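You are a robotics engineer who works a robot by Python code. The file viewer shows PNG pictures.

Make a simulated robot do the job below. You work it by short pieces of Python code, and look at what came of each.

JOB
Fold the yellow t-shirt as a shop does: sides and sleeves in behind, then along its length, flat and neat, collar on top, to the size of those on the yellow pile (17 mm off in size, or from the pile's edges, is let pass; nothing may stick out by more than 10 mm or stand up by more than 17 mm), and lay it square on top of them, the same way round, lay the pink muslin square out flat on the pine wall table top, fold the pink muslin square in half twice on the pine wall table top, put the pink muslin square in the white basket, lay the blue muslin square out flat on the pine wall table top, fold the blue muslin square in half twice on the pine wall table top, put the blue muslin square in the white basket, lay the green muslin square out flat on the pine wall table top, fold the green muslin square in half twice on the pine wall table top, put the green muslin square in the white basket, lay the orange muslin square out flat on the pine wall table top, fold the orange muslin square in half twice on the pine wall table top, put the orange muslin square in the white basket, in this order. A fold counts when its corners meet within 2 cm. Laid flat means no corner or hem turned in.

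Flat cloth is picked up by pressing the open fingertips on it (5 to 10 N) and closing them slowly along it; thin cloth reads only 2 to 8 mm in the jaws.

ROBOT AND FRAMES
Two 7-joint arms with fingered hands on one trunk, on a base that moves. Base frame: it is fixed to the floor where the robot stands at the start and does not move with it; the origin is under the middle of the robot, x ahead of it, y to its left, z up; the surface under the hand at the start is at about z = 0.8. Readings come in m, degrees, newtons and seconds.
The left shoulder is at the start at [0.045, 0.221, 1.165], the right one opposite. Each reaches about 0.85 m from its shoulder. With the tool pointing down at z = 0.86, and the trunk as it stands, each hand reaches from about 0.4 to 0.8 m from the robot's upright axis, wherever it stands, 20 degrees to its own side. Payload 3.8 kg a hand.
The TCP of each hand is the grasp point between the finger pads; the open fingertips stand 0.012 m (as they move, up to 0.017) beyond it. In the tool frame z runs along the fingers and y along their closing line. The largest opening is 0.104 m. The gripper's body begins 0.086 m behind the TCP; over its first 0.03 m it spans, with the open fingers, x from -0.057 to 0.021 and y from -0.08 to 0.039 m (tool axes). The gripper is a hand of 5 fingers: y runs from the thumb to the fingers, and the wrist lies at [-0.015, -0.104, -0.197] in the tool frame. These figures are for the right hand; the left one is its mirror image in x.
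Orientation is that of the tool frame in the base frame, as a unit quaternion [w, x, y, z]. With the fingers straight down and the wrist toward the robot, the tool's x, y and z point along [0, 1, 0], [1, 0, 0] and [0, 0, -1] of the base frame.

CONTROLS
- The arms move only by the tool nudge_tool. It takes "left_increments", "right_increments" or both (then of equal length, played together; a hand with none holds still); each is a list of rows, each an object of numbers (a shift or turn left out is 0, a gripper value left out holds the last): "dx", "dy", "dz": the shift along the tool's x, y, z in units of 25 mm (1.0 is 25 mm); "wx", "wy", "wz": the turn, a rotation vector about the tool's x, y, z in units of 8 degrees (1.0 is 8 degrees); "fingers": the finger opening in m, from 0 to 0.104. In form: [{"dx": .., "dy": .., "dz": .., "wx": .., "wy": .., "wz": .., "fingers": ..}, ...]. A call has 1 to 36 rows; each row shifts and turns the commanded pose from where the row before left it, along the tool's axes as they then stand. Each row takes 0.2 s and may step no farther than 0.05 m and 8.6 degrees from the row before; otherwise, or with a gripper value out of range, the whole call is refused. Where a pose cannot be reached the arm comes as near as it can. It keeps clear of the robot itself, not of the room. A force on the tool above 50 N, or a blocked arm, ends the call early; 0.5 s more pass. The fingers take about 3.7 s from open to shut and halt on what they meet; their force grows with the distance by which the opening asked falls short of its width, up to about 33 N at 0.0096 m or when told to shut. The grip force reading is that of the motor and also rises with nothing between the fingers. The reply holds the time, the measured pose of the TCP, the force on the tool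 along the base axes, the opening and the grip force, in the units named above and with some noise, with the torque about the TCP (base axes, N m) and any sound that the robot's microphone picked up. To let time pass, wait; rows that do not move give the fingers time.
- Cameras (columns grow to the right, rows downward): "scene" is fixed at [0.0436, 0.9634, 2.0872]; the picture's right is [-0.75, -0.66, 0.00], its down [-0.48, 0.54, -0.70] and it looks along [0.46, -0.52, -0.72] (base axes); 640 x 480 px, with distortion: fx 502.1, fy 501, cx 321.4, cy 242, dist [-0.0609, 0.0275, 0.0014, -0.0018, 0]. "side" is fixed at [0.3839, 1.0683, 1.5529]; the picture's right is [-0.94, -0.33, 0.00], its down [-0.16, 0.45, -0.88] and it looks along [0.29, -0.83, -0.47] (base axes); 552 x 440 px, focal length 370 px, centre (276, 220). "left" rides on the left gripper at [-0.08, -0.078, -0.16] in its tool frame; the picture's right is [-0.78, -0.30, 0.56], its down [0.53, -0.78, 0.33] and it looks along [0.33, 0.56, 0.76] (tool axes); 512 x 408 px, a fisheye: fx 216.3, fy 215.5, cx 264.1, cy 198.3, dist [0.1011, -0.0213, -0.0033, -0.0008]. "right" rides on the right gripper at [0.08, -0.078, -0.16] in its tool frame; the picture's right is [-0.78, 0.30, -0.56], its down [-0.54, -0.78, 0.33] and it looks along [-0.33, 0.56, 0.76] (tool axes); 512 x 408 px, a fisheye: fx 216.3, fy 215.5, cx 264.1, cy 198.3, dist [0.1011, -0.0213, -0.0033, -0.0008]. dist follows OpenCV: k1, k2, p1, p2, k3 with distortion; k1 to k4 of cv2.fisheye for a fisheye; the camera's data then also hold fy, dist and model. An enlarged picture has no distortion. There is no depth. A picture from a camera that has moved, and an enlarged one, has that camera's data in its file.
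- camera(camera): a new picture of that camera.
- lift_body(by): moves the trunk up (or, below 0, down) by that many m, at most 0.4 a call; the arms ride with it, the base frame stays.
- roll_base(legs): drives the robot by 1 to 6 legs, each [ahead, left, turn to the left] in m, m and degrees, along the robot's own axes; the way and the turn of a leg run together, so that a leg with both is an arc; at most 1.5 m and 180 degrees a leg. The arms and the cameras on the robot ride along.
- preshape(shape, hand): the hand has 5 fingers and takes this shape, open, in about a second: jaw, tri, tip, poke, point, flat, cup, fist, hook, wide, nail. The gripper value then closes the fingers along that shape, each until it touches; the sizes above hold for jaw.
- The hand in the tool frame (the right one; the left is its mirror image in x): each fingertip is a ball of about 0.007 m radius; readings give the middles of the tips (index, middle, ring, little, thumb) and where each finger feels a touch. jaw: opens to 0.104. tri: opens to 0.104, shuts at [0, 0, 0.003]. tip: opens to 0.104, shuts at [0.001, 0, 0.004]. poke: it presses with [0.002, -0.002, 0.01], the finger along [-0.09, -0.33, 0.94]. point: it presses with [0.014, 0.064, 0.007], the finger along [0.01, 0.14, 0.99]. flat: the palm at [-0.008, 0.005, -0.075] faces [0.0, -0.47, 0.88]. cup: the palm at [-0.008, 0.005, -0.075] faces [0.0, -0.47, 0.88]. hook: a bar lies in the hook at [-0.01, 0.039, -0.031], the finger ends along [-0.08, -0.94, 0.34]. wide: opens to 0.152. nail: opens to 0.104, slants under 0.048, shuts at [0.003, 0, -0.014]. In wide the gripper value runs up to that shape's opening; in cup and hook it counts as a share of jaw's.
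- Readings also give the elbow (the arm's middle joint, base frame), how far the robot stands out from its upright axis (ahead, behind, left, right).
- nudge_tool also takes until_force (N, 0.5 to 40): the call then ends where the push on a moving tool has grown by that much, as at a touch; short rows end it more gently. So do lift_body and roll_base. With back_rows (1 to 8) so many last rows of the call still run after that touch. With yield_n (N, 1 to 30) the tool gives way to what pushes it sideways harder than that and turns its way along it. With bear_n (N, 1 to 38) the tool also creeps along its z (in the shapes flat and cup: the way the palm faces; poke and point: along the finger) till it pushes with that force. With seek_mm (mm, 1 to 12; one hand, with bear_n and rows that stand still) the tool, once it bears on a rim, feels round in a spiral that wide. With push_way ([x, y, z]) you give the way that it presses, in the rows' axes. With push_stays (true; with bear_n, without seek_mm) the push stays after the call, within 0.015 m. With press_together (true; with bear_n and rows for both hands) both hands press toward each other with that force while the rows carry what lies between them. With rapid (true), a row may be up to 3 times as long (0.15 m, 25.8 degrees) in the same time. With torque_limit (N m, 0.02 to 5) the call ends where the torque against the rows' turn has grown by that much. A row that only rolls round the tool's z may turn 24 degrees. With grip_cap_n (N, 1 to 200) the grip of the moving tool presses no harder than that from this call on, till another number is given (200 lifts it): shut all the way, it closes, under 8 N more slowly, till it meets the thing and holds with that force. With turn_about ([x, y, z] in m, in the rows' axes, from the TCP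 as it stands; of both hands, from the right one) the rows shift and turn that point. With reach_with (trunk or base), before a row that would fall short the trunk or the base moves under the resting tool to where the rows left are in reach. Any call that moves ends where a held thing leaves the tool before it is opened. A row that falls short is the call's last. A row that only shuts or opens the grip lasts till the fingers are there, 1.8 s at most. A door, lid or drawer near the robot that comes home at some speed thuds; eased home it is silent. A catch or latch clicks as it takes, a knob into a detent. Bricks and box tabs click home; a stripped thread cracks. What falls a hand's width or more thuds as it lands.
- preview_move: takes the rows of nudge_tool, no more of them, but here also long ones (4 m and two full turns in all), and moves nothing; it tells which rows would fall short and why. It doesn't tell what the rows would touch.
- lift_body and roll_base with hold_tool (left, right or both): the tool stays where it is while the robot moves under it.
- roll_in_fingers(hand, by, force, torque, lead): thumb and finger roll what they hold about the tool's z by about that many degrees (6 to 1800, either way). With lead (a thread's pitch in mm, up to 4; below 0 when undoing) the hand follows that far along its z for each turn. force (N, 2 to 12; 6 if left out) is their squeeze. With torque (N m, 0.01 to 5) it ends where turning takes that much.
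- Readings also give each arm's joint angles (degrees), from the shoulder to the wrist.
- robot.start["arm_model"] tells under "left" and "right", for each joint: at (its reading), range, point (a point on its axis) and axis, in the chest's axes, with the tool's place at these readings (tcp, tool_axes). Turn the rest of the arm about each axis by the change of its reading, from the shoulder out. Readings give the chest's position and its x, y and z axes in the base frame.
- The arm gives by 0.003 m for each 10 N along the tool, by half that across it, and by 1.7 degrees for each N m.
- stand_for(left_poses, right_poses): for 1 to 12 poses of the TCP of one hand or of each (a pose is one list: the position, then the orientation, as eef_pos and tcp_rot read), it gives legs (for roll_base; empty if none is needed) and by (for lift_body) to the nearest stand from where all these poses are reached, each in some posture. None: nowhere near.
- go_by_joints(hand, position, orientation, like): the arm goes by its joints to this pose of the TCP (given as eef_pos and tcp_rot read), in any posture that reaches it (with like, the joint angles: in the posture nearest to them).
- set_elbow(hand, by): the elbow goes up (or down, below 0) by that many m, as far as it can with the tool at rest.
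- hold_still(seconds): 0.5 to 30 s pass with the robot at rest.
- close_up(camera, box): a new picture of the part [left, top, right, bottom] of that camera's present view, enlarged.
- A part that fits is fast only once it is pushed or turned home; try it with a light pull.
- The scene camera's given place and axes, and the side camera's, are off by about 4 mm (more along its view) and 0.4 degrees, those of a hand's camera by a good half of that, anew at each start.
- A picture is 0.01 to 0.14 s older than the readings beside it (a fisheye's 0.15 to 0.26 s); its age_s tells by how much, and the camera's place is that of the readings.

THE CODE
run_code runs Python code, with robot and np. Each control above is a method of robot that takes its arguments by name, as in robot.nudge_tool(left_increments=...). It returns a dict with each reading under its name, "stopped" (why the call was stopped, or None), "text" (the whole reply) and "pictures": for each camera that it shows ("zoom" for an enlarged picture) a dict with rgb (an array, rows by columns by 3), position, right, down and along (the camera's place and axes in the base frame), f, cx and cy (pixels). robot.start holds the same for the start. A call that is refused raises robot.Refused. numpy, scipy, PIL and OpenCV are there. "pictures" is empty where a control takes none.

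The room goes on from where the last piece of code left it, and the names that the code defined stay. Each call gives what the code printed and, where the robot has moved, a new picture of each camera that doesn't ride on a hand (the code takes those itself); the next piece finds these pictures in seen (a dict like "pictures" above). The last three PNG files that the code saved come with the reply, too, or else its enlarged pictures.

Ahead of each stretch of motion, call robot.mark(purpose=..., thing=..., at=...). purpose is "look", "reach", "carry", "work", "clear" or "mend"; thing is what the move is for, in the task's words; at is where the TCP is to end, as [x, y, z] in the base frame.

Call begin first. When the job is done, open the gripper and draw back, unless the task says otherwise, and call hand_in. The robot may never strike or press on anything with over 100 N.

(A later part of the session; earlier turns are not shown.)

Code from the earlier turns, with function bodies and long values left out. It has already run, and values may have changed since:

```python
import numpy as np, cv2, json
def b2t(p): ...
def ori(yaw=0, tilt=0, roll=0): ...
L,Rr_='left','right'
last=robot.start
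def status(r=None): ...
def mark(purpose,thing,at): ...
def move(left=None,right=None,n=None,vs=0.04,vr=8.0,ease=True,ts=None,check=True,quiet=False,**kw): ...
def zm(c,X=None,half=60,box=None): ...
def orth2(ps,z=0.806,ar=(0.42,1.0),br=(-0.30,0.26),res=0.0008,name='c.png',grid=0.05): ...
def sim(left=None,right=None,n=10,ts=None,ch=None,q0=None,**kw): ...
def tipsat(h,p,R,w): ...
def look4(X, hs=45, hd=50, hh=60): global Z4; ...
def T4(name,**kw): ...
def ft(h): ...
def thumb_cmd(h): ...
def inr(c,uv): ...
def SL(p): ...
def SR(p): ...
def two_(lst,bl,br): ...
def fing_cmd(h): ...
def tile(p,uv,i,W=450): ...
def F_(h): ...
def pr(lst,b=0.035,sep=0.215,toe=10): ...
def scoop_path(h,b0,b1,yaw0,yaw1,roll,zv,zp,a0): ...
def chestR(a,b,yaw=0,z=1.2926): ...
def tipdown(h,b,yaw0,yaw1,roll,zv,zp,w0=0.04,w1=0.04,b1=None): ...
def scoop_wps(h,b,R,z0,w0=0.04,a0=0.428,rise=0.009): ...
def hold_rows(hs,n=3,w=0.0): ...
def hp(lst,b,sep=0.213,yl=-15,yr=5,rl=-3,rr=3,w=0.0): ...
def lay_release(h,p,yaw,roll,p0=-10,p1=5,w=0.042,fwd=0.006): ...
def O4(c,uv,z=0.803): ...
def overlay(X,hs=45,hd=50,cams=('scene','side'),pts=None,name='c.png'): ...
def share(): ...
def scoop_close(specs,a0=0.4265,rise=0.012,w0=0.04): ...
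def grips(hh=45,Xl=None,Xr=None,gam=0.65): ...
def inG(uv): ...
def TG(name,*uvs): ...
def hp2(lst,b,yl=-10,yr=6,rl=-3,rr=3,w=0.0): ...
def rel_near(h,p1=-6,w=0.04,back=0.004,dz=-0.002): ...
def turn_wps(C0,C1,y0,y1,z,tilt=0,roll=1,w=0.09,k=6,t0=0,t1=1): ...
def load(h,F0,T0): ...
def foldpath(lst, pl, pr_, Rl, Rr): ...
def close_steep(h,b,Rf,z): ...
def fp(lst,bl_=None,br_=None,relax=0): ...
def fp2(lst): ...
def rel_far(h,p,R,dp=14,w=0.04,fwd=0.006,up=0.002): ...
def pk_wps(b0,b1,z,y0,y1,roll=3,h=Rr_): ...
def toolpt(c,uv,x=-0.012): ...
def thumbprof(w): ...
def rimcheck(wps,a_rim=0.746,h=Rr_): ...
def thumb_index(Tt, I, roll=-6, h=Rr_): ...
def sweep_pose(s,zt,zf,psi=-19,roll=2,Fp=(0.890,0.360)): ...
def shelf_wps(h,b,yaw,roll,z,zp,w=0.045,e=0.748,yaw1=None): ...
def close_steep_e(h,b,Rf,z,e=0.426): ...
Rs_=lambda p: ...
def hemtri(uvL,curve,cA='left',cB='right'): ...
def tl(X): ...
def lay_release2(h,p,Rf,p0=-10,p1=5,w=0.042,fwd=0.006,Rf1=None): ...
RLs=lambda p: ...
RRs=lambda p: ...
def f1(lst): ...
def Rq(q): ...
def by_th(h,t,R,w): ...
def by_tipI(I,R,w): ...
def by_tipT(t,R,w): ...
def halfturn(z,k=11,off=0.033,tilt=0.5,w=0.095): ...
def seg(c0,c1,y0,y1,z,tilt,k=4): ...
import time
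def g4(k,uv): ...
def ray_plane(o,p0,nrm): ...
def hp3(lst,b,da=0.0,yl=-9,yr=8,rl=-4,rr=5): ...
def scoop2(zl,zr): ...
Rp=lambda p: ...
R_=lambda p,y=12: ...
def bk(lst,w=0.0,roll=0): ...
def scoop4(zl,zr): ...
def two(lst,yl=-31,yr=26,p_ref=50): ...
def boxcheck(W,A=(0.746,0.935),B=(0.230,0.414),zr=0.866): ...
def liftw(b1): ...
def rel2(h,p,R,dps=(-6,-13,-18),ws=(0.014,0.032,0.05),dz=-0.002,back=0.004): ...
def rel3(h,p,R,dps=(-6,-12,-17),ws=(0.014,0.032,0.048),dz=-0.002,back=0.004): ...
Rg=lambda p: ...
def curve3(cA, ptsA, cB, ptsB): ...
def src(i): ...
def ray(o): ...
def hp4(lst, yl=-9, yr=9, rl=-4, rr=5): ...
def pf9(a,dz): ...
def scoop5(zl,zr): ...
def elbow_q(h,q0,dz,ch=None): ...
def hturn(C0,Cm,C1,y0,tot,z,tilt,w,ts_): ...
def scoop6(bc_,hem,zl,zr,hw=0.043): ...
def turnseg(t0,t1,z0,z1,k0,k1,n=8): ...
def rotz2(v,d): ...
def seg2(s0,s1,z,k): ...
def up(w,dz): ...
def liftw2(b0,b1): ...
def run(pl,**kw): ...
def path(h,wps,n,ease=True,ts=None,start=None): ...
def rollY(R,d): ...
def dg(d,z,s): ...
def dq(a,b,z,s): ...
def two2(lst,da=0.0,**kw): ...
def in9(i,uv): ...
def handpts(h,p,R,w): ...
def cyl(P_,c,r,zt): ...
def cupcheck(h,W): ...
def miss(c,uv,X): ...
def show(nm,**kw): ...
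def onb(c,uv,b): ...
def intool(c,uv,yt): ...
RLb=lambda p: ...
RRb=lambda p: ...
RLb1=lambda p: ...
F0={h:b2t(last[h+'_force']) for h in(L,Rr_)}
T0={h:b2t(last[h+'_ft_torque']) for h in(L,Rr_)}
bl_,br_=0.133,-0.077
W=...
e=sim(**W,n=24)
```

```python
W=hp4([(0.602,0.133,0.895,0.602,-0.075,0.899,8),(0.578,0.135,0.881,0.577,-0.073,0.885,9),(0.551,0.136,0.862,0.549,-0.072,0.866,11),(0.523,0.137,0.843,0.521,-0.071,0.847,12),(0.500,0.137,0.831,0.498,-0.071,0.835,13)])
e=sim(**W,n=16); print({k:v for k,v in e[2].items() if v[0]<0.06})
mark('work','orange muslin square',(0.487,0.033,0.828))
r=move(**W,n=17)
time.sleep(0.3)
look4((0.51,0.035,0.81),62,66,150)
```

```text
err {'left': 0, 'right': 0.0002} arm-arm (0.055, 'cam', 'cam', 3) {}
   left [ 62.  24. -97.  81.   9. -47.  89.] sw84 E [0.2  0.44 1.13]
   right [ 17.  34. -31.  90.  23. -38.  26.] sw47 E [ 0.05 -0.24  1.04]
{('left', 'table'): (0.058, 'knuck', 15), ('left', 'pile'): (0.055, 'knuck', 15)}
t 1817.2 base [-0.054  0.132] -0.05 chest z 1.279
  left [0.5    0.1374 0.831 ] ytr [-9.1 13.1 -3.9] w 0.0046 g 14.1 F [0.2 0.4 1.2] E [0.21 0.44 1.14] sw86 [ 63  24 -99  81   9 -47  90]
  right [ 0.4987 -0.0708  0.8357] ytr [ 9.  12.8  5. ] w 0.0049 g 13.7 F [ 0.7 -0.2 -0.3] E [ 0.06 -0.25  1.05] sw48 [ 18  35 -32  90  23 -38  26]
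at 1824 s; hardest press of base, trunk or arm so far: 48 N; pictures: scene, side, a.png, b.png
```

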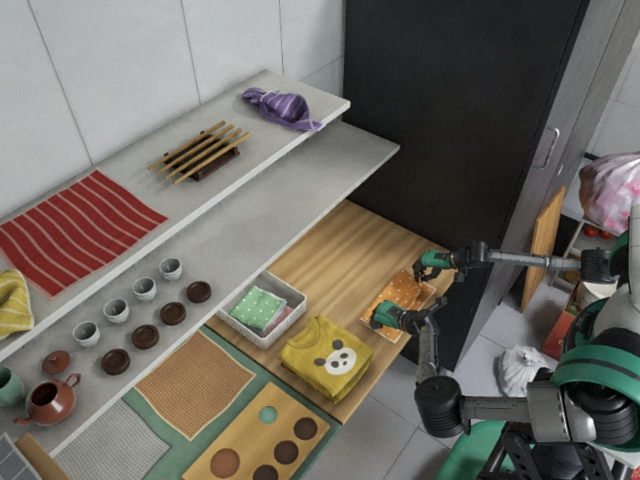

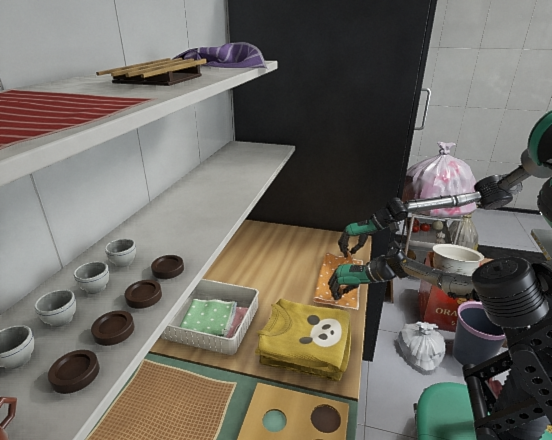

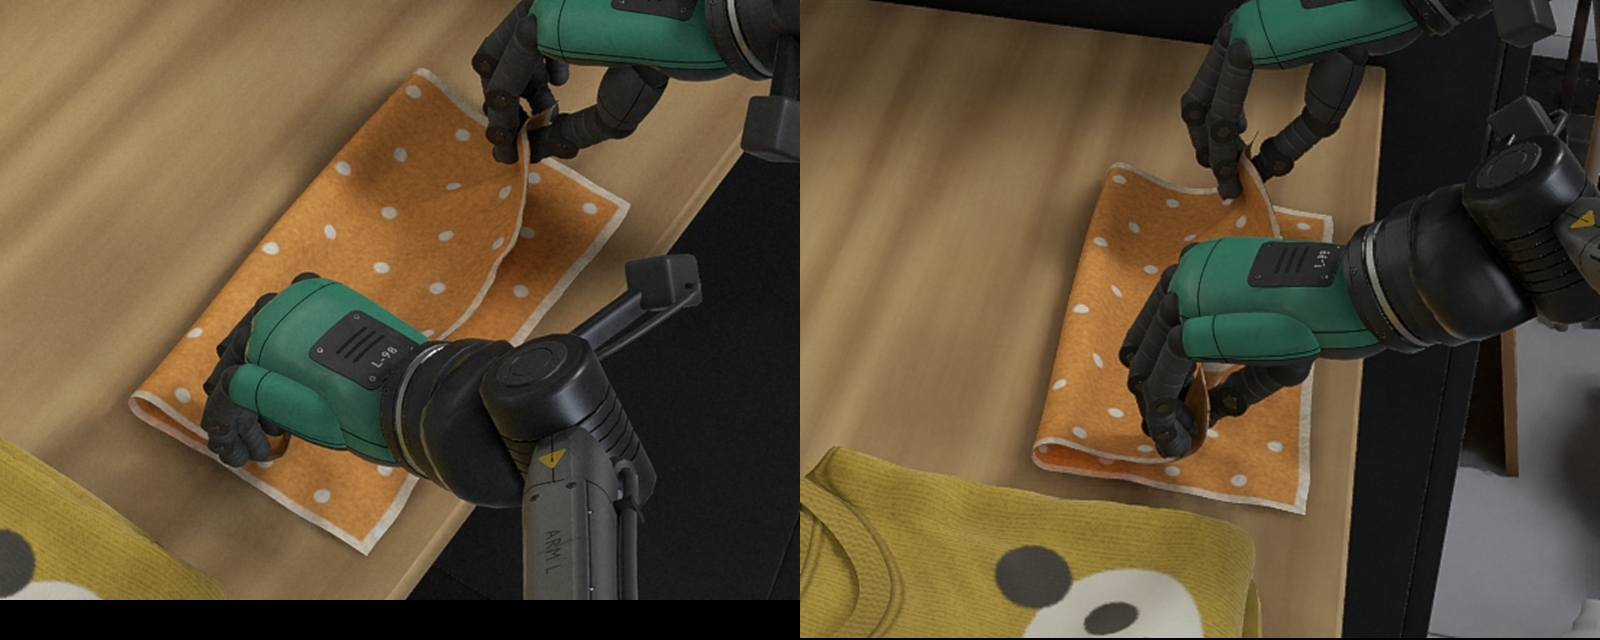

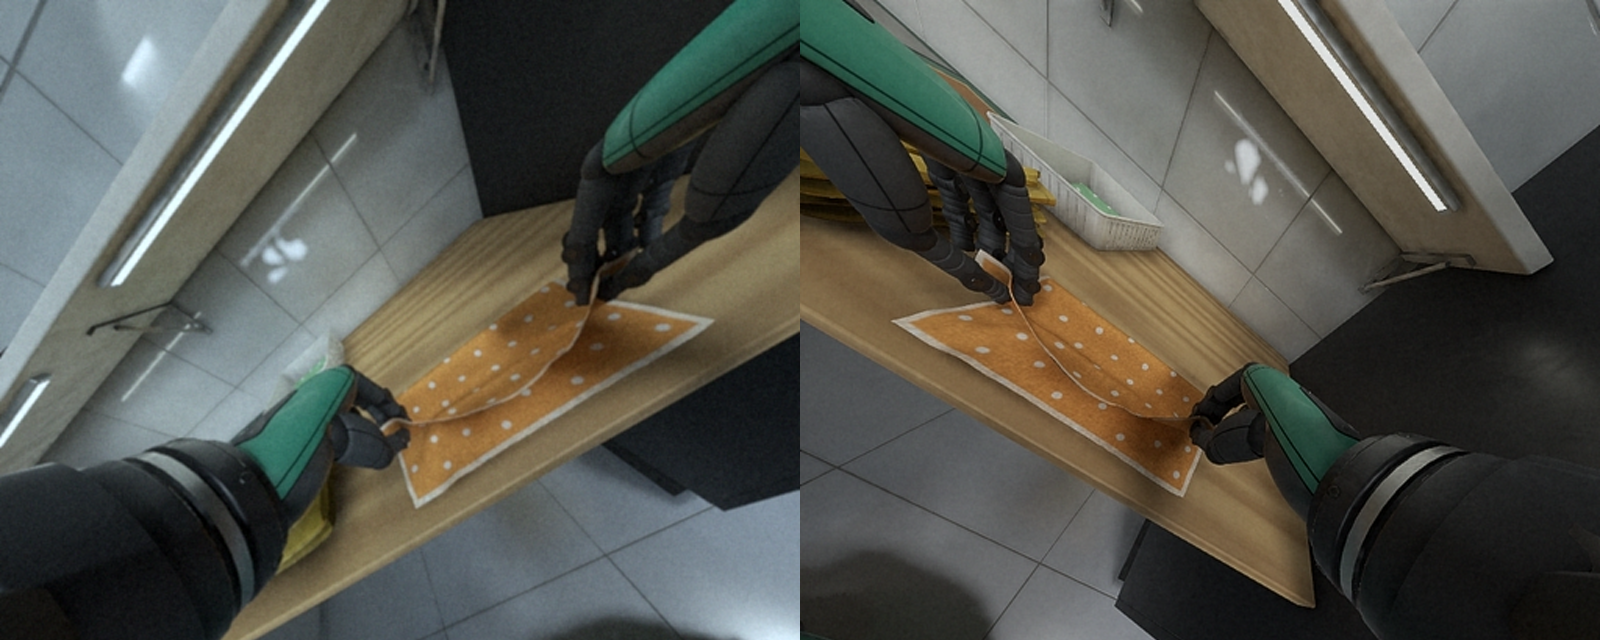

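```python
import inspect, time
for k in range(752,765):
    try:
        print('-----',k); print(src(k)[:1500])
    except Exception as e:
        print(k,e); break
status()
look4((0.52,0.035,0.81),hs=62,hd=70,hh=130)
```

```text
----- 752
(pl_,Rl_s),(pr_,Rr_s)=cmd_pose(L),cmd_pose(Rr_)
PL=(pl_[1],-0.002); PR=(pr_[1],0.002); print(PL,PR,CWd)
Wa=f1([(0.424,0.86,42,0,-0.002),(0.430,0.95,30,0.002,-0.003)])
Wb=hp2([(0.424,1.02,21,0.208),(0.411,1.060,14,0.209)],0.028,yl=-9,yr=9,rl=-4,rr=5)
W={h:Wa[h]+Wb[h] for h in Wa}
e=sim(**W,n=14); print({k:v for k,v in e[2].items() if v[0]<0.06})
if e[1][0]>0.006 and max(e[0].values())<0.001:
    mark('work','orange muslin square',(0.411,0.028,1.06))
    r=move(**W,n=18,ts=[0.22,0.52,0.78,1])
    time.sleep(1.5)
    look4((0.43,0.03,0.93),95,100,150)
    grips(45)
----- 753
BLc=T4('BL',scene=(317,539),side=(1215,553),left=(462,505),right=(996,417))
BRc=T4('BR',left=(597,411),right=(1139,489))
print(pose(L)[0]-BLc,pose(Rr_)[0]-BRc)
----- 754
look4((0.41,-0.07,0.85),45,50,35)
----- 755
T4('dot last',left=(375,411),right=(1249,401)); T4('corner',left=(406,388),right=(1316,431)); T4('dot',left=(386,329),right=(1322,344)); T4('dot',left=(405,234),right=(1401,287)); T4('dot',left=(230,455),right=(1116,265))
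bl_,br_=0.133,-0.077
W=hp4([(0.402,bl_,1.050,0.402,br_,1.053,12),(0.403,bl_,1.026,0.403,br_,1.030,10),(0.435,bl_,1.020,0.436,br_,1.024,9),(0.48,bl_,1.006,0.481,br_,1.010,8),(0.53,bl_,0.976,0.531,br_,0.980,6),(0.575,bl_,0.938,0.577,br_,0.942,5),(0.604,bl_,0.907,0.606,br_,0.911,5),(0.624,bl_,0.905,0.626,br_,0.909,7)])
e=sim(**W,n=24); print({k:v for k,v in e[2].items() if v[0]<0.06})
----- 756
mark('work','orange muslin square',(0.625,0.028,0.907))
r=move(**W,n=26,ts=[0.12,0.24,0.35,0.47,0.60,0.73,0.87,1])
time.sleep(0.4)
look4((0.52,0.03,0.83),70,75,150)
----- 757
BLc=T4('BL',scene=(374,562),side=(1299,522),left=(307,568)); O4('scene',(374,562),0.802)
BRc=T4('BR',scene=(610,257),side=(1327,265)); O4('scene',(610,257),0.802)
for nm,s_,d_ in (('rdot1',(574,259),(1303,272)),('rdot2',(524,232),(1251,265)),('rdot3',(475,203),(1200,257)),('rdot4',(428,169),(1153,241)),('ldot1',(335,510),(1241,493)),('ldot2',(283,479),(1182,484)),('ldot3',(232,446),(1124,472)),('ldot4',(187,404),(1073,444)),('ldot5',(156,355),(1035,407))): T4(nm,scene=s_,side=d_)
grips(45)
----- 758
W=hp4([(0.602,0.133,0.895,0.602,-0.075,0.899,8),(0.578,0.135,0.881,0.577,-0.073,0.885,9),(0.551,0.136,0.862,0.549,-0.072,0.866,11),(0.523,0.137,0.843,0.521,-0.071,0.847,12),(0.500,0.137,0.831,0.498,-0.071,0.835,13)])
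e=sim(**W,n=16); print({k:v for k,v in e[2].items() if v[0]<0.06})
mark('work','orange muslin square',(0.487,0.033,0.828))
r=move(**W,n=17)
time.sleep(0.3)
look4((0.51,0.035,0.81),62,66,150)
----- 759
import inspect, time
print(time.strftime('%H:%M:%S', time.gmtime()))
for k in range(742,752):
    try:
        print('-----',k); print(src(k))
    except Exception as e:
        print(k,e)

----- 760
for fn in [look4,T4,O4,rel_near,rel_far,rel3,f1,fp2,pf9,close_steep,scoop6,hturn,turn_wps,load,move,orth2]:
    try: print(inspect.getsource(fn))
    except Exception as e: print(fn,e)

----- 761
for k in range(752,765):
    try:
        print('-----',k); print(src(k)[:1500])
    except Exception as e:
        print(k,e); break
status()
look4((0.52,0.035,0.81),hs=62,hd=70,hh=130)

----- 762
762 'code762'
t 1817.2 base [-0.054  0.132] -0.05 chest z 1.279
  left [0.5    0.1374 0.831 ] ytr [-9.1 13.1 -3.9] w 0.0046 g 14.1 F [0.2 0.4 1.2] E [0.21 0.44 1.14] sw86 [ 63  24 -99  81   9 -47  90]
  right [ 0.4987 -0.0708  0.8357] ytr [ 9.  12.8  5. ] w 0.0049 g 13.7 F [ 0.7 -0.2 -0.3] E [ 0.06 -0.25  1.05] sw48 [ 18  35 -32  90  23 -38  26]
at 1833 s; hardest press of base, trunk or arm so far: 48 N; pictures: a.png, b.png
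```

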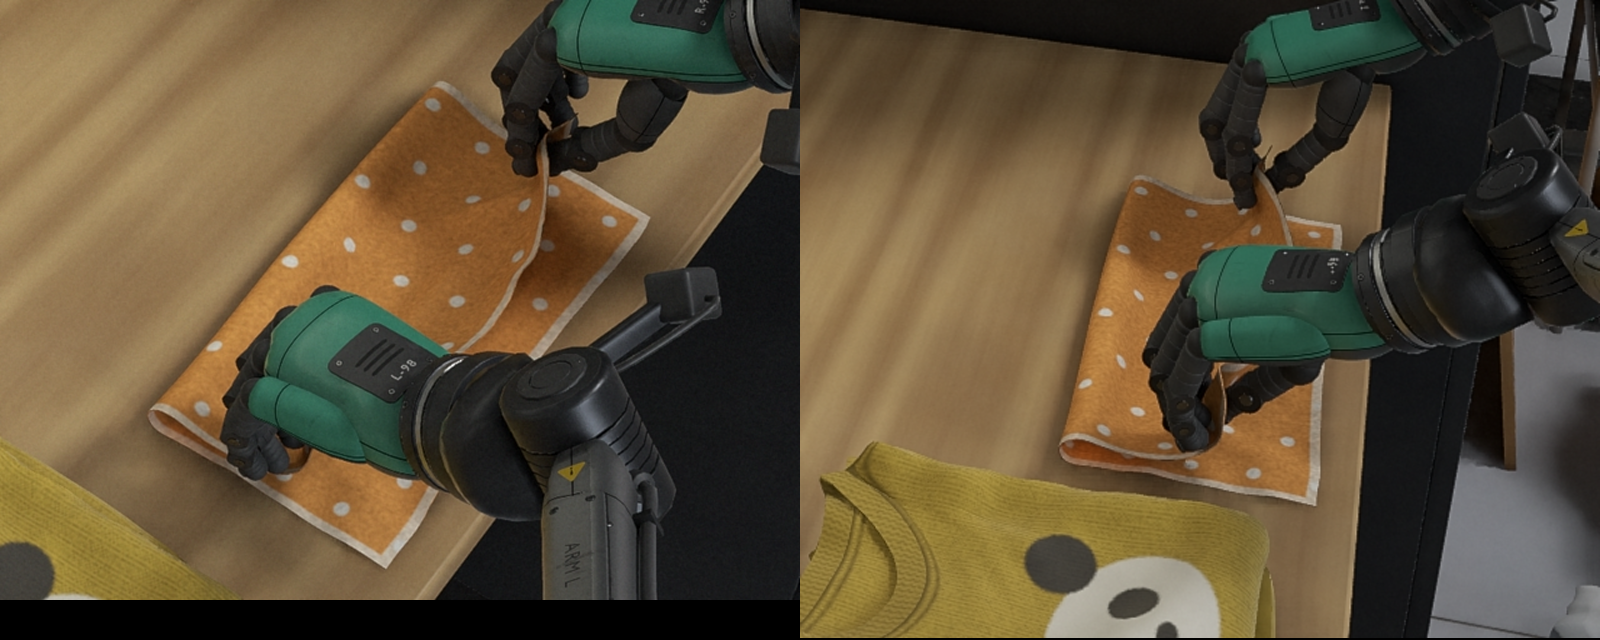

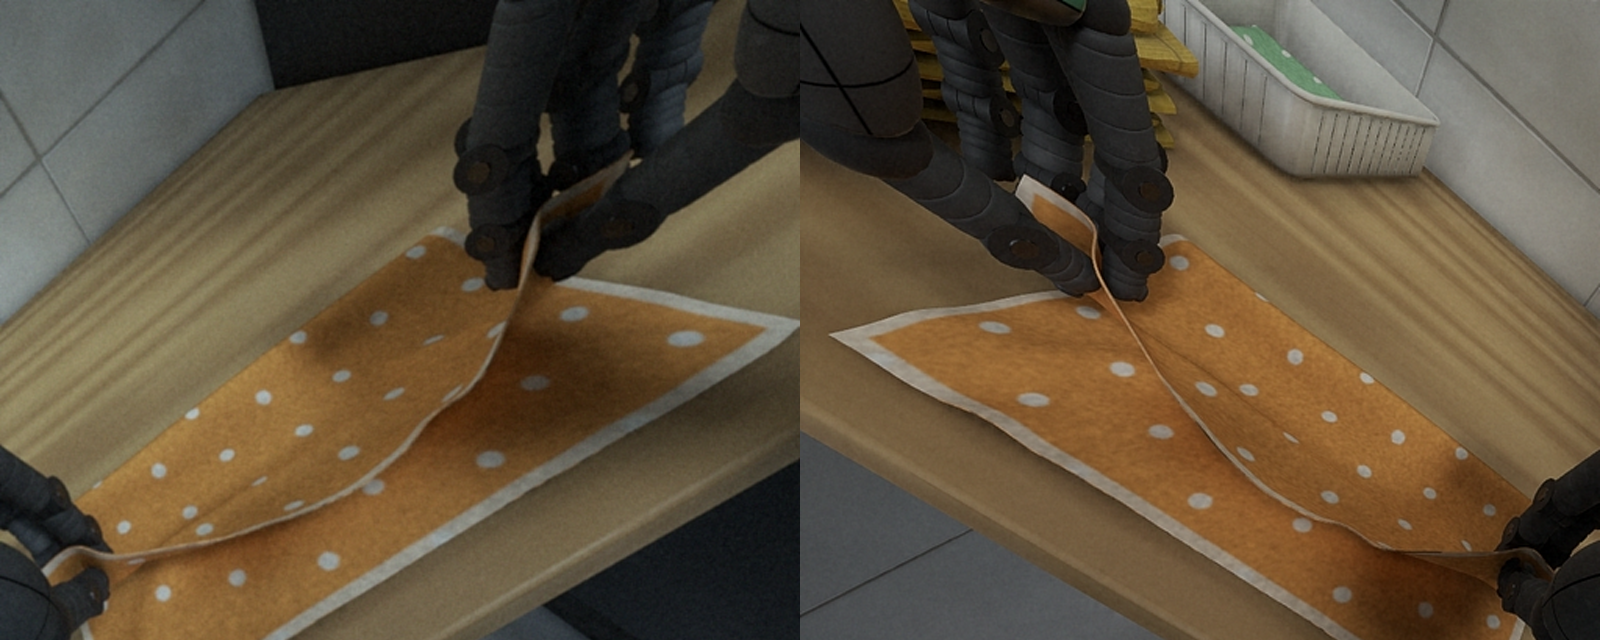

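```python
T4('foldL',scene=(149,415),side=(1060,452)); T4('foldR',scene=(440,83),side=(1137,177))
T4('r4',scene=(432,104),side=(1141,190),left=(414,252)); T4('r3',scene=(482,148),side=(1191,212),left=(472,285))
T4('l4',scene=(202,409),side=(1109,442),right=(1180,263))
T4('BL',scene=(386,568),side=(1316,505),right=(831,335)); T4('BR',scene=(650,217),side=(1342,225))
O4('scene',(386,568),0.802);O4('scene',(650,217),0.802)
T4('TL corner',right=(1024,175),side=(1221,366))
orth2([Z4['scene'],Z4['side']],0.804,(0.42,0.62),(-0.12,0.19),0.0004,grid=0.02)
```

```text
foldL [0.5815 0.166  0.8073] [array([0.4, 0.7]), array([-0.3, -0.4])]
foldR [ 0.5786 -0.0996  0.8131] [array([0.1, 0.1]), array([0.1, 0. ])]
r4 [ 0.5747 -0.0887  0.8089] [array([2.2, 0.1]), array([-0.5,  1.9]), array([-0.6, -1.9])]
r3 [ 0.5418 -0.0869  0.7987] [array([ 2.2, -0.1]), array([-0.1,  2.3]), array([-1. , -2.4])]
l4 [0.5586 0.1555 0.8148] [array([0.1, 6. ]), array([-1.8, -4.7]), array([0.1, 1. ])]
BL [0.446  0.1666 0.8018] [array([1.3, 1.3]), array([1.4, 0.6]), array([ 5.7, -1.4])]
BR [ 0.4494 -0.0948  0.8028] [array([0.3, 0.5]), array([-0.2, -0.2])]
scene (386, 568) [0.4469 0.1665 0.802 ]
scene (650, 217) [ 0.4499 -0.0957  0.802 ]
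TL corner [0.4993 0.1487 0.8641] [array([10.5, -2.1]), array([4.9, 4.1])]
at 1833 s; hardest press of base, trunk or arm so far: 48 N; pictures: c.png
```

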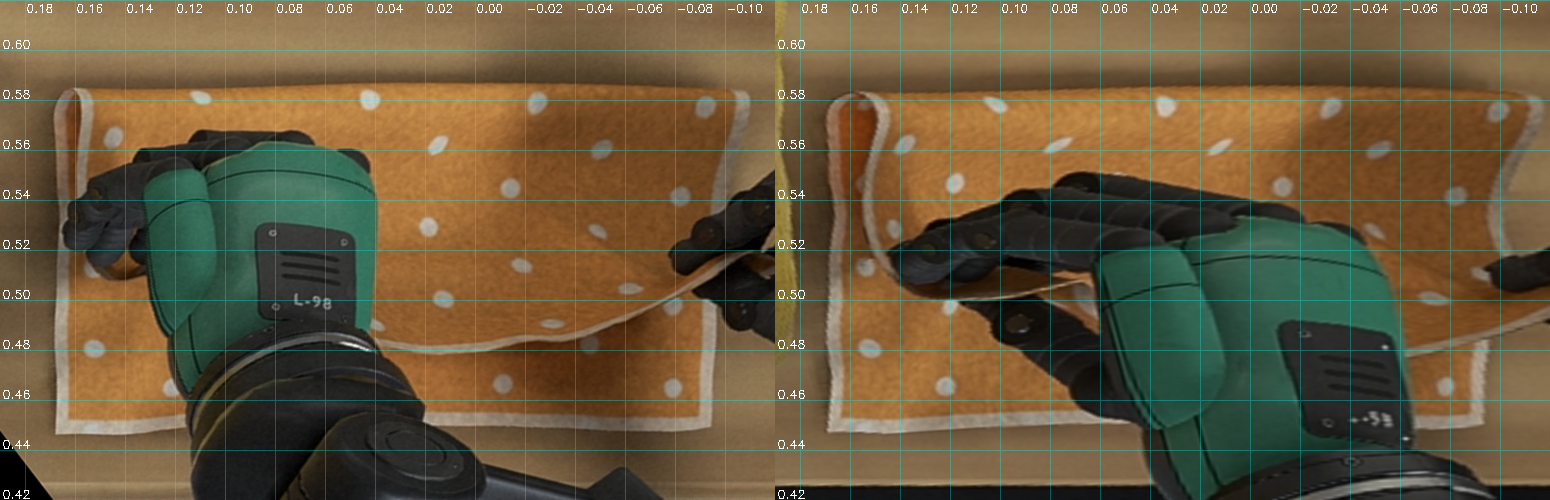

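```python
W=hp4([(0.4905,0.137,0.8262,0.4912,-0.071,0.8295,13)])
mark('work','orange muslin square',(0.491,0.033,0.828))
r=move(**W,n=4,quiet=True)
r=move(left=rel_near(L),right=rel_near(Rr_),n=9,ease=False)
time.sleep(0.4)
look4((0.51,0.035,0.81),hs=62,hd=70,hh=140)
```

```text
t 1838.8 base [-0.054  0.132] -0.05 chest z 1.278
  left [0.4678 0.1406 0.8282] ytr [-8.8 -6.1 -4.1] w 0.0378 g 0.0 F [0.8 0.2 0.8] E [0.22 0.43 1.16] sw90 [  69   22 -100   79   43  -49   70]
  right [ 0.4678 -0.0752  0.8309] ytr [ 8.7 -6.3  5. ] w 0.0399 g 0.0 F [ 0.5 -0.  -0.3] E [ 0.09 -0.25  1.06] sw50 [ 26  35 -36  87  36 -59  20]
at 1839 s; hardest press of base, trunk or arm so far: 48 N; pictures: scene, side, a.png, b.png
```

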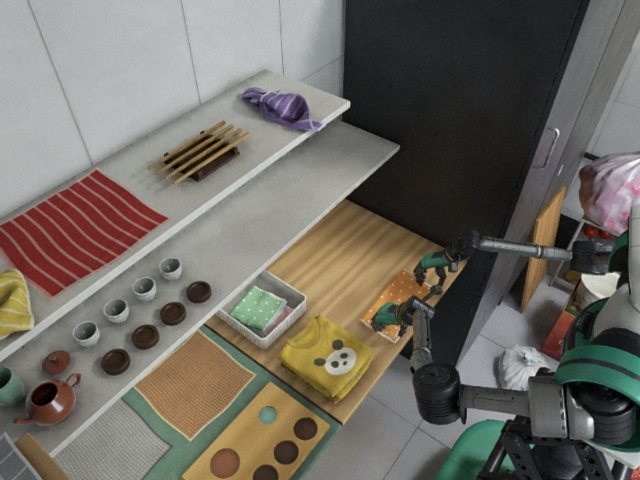

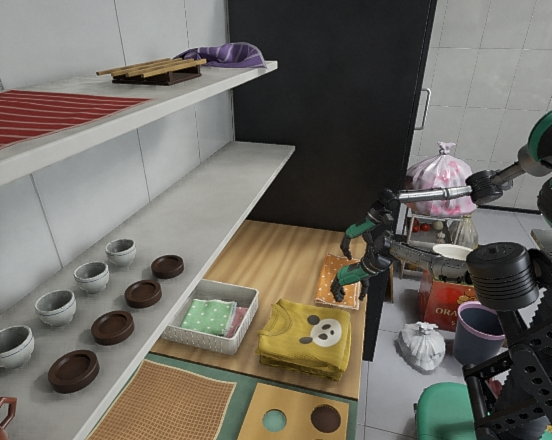

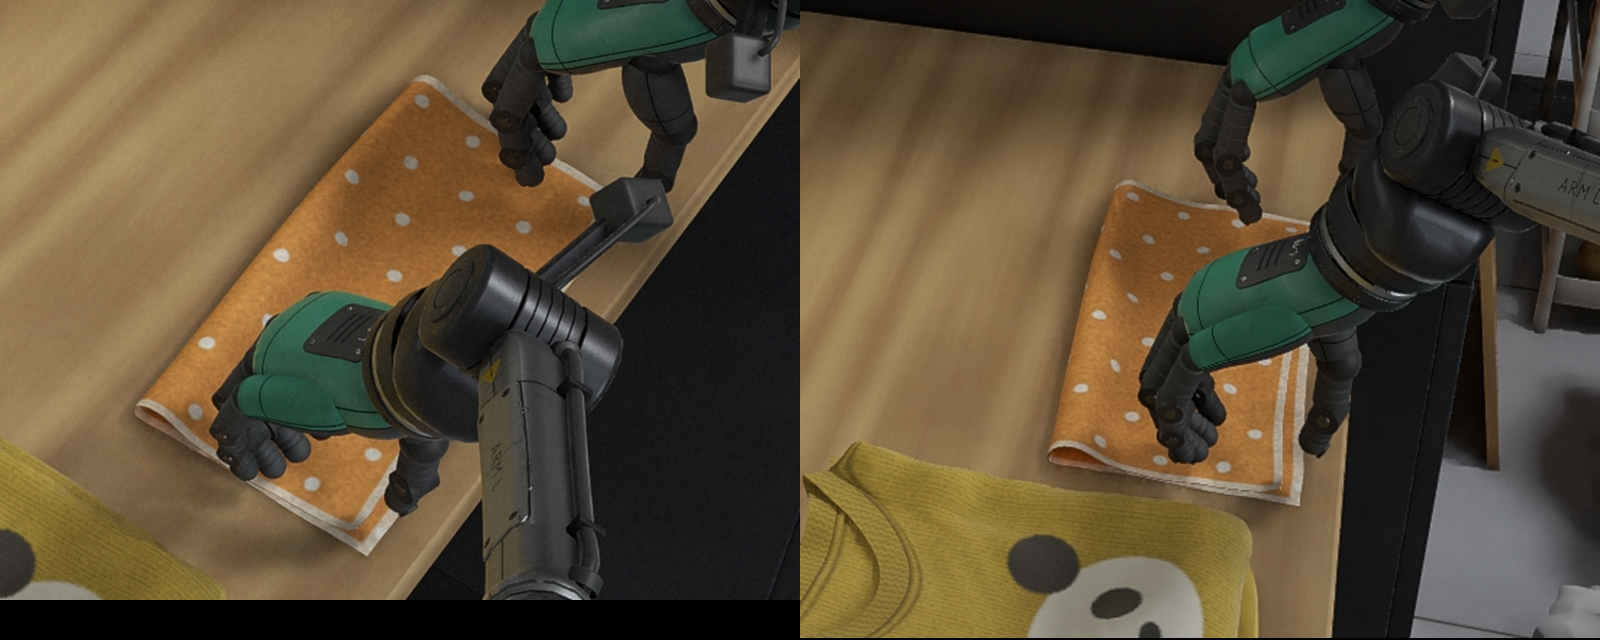

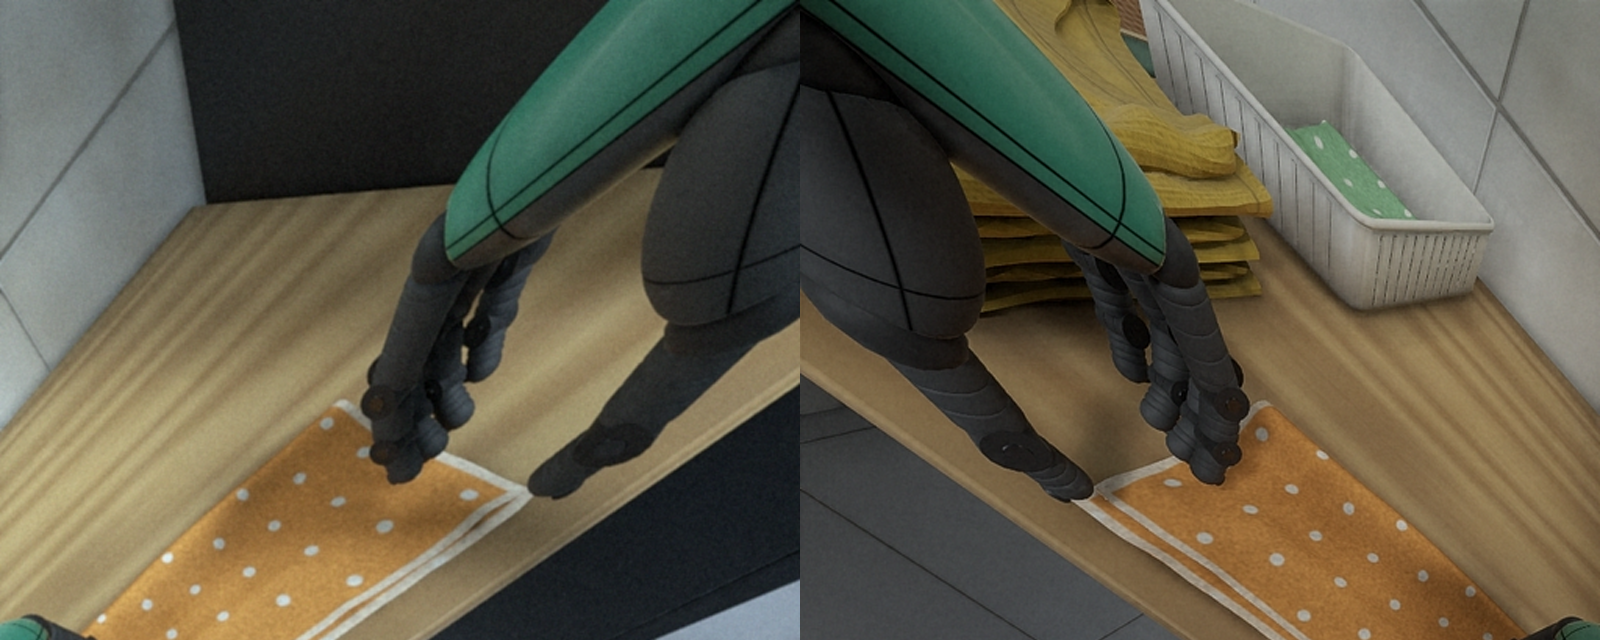

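```python
a=O4('scene',(353,531),0.804); b=O4('scene',(367,555),0.802); print(np.linalg.norm(a-b))
a=O4('side',(1287,495),0.804); b=O4('side',(1301,505),0.802); print(np.linalg.norm(a-b))
z1=zm('left',(0.455,-0.095,0.803),30); z2=zm('right',(0.455,0.165,0.803),30)
orth2([z1],0.803,(0.43,0.50),(-0.13,-0.05),0.0002,name='a.png',grid=0.01)
orth2([z2],0.803,(0.43,0.50),(0.12,0.20),0.0002,name='b.png',grid=0.01)
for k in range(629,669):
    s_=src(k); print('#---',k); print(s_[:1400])
```

```text
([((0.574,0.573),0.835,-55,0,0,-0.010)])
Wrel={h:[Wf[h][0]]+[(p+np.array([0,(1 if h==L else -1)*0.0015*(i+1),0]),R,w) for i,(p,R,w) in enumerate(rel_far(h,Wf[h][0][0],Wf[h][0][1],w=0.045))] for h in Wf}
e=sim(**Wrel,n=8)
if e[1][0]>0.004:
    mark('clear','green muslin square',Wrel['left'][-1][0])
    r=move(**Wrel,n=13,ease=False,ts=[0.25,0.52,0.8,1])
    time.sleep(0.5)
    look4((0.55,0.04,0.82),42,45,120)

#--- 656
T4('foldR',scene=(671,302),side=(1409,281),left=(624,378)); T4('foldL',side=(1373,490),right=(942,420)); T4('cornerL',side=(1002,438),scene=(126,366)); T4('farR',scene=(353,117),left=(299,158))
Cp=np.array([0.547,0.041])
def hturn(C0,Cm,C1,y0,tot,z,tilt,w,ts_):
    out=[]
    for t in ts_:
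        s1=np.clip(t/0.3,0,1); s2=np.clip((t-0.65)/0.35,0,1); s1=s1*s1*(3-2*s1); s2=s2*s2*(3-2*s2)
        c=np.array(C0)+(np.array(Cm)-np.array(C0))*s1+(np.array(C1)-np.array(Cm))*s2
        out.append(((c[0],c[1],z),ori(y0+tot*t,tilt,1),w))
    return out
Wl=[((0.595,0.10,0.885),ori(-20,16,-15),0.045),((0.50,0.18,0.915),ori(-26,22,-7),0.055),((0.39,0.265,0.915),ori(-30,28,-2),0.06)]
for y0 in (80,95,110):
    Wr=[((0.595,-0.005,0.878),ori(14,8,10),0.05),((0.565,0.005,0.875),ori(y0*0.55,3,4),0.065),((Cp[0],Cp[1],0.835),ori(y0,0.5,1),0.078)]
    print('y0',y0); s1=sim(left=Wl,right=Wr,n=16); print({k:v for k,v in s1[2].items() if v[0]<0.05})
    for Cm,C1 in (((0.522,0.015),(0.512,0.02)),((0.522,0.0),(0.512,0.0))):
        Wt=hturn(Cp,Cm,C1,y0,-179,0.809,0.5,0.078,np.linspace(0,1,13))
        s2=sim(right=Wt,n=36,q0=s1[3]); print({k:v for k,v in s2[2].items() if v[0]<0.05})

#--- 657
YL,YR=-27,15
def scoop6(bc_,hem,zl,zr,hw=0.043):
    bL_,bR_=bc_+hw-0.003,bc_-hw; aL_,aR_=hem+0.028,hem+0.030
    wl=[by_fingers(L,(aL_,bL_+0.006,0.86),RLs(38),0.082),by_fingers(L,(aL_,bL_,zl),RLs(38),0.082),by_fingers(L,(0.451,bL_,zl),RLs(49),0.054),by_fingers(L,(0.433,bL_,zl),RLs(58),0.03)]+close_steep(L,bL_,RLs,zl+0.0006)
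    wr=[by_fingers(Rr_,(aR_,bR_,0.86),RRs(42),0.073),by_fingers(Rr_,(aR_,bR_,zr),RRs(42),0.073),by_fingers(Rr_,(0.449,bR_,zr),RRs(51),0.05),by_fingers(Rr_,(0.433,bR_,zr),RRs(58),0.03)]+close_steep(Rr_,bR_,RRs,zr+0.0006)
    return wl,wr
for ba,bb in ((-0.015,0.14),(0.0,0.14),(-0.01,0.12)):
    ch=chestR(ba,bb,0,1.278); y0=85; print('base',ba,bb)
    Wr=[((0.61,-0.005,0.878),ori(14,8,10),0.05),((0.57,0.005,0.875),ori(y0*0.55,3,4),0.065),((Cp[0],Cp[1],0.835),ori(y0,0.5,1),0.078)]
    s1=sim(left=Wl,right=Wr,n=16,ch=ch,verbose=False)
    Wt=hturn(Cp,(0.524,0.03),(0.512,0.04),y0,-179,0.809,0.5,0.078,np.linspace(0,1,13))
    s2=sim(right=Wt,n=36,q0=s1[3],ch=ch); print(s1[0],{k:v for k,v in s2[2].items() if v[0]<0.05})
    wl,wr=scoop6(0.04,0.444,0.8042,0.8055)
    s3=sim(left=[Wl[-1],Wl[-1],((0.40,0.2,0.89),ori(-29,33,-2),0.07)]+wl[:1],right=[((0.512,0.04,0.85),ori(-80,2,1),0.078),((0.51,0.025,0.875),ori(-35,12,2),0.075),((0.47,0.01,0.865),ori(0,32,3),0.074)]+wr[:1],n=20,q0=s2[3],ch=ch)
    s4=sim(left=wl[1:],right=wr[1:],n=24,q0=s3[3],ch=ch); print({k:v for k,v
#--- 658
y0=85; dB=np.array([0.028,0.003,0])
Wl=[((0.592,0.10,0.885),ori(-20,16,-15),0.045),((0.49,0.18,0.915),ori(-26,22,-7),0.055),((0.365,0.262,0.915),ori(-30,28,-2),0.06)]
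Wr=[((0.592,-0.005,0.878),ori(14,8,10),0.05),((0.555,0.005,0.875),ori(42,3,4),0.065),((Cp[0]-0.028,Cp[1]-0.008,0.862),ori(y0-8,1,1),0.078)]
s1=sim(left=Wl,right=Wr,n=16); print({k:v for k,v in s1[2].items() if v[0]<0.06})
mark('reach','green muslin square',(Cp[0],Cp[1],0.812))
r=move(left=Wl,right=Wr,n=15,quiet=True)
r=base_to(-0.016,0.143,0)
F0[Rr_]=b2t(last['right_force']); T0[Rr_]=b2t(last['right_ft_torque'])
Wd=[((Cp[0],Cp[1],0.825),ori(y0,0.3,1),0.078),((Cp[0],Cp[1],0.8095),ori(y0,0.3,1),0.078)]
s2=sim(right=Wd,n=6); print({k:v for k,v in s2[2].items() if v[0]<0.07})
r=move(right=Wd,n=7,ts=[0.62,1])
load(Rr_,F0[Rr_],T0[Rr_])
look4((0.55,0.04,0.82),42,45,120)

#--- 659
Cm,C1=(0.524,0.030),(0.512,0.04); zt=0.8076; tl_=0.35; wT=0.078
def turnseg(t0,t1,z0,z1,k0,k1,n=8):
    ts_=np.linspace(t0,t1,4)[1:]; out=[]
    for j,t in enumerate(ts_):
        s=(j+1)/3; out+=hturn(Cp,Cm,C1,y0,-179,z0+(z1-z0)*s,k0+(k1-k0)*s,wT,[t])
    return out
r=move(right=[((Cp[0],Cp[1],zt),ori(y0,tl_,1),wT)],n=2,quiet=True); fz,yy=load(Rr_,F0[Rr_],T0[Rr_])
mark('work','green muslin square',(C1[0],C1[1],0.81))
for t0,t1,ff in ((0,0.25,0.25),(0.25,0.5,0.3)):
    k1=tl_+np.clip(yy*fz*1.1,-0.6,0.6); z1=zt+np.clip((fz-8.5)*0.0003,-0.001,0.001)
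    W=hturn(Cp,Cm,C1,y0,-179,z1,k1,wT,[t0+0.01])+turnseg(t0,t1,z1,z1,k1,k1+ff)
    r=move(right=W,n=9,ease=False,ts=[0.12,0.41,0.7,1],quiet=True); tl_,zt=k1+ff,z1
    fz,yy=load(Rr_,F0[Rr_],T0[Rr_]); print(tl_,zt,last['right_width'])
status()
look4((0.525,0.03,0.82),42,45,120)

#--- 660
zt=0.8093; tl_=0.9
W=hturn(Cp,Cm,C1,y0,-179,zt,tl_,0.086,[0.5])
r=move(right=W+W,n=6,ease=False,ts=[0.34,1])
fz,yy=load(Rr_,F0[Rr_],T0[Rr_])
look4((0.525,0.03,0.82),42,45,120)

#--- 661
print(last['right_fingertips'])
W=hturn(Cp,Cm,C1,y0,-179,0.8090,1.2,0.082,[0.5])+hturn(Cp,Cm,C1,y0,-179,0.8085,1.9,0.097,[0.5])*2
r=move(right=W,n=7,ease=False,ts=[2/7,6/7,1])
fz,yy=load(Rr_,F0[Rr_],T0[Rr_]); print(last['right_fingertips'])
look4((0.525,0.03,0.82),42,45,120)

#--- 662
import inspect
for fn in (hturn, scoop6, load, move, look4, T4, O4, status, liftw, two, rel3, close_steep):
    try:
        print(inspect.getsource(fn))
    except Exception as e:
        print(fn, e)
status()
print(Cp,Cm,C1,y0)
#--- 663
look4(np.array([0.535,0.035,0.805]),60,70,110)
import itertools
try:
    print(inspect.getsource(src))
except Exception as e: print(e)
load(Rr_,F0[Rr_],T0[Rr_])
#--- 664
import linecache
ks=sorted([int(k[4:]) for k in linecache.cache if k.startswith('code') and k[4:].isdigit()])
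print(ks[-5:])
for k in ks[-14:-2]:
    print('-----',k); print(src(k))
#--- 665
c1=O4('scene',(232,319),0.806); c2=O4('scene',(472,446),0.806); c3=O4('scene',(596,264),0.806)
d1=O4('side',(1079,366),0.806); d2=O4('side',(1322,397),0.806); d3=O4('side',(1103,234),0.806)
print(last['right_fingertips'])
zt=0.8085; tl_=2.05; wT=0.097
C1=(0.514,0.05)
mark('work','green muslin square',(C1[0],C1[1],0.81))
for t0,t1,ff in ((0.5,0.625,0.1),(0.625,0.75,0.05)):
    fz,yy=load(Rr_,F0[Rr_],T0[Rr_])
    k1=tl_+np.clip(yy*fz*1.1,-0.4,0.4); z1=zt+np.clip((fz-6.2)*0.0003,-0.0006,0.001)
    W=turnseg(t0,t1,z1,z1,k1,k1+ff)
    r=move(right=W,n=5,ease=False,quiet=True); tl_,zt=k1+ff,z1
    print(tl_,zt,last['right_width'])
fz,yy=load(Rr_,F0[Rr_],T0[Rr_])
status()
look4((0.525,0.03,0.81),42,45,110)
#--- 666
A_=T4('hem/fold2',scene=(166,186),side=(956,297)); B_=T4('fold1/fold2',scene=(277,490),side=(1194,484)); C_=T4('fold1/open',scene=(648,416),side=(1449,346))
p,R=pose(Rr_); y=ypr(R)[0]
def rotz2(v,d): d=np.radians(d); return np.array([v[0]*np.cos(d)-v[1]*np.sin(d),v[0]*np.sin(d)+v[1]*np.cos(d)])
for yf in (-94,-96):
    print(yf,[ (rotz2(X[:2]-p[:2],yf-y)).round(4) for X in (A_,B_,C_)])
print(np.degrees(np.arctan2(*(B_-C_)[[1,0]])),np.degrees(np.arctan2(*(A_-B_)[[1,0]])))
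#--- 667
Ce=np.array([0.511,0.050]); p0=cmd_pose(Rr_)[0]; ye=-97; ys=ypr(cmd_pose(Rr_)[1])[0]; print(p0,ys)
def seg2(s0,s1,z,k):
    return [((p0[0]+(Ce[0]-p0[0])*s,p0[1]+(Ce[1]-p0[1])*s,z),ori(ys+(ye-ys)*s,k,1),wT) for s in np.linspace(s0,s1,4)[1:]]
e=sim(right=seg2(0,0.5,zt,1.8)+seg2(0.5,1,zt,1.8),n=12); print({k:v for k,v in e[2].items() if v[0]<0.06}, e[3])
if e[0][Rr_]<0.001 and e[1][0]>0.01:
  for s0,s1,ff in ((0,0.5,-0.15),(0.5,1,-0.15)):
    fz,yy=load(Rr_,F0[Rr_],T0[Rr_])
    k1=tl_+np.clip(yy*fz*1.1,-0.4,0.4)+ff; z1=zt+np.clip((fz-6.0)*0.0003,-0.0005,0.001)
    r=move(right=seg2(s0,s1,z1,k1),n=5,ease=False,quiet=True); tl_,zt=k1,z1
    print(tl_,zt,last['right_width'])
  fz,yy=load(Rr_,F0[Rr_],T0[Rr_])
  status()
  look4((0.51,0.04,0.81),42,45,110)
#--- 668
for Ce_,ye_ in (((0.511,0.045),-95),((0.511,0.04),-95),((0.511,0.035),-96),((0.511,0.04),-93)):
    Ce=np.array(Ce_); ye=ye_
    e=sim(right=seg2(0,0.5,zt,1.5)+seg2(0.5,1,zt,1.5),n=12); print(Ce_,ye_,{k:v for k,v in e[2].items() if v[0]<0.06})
at 1839 s; hardest press of base, trunk or arm so far: 48 N; pictures: a.png, b.png
```

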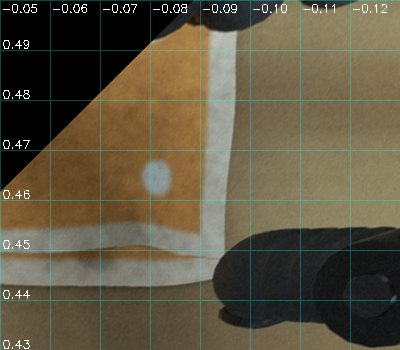

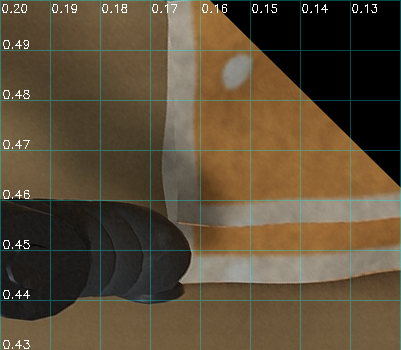

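```python
C0=(0.514,0.035); wT=0.096; tl_=0.9; zt=0.8080
Wl=[((0.462,0.152,0.854),ori(-12,-3,-4),0.042),((0.43,0.195,0.884),ori(-19,16,-3),0.052),((0.40,0.225,0.89),ori(-25,28,-2),0.06)]
Wr=[((0.474,-0.067,0.851),ori(17,-5,4),0.045),((0.498,-0.016,0.853),ori(44,-2,2),0.072),((C0[0],C0[1],0.828),ori(70,tl_,1),wT)]
s1=sim(left=Wl,right=Wr,n=14); print({k:v for k,v in s1[2].items() if v[0]<0.06})
print(tipsat(Rr_,(C0[0],C0[1],zt),ori(70,tl_,1),wT).round(4))
if s1[1][0]>0.006 and max(s1[0].values())<0.001:
    mark('reach','orange muslin square',(C0[0],C0[1],zt))
    r=move(left=Wl,right=Wr,n=14,quiet=True)
    F0[Rr_]=b2t(last['right_force']); T0[Rr_]=b2t(last['right_ft_torque'])
    r=move(right=[((C0[0],C0[1],zt),ori(70,tl_,1),wT)],n=4)
    load(Rr_,F0[Rr_],T0[Rr_]); print(last['right_fingertips'])
    look4((0.515,0.035,0.81),62,66,150)
```

```text
err {'left': 0, 'right': 0} arm-arm (0.06, 'cam', 'cam', 0) {}
   left [ 54.  58. -96. 116. -27. -37.  99.] sw89 E [0.11 0.58 1.16]
   right [ 48.  17. -44.  49.  74. -61. -62.] sw45 E [ 0.18 -0.16  1.09]
{('left', 'pile'): (0.042, 'knuck', 7), ('right', 'table'): (0.053, 'knuck', 13)}
[[ 0.527  0.089  0.805]
 [ 0.543  0.083  0.805]
 [ 0.559  0.078  0.808]
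 [ 0.573  0.072  0.823]
 [ 0.495 -0.018  0.805]]
t 1843.4 base [-0.054  0.132] -0.05 chest z 1.278
  left [0.3998 0.2252 0.8906] ytr [-24.8  28.1  -2.2] w 0.0592 g 0.0 F [0.1 0.2 1.2] E [0.1  0.58 1.16] sw88 [ 53  58 -95 116 -26 -37  98]
  right [0.5146 0.0354 0.8107] ytr [70.   1.1  0.7] w 0.0959 g 0.2 F [ 0.3 -0.4  5.6] E [ 0.18 -0.15  1.09] sw43 [ 47  14 -42  45  74 -60 -66]
right Fz 5.9 load at tool x,y [-0.005 -0.011]
[[0.0064, 0.0551, 0.0038], [-0.0109, 0.0546, 0.0034], [-0.0276, 0.0547, 0.0004], [-0.043, 0.0541, -0.0181], [0.0003, -0.0575, 0.002]]
at 1843 s; hardest press of base, trunk or arm so far: 48 N; pictures: scene, side, a.png, b.png
```

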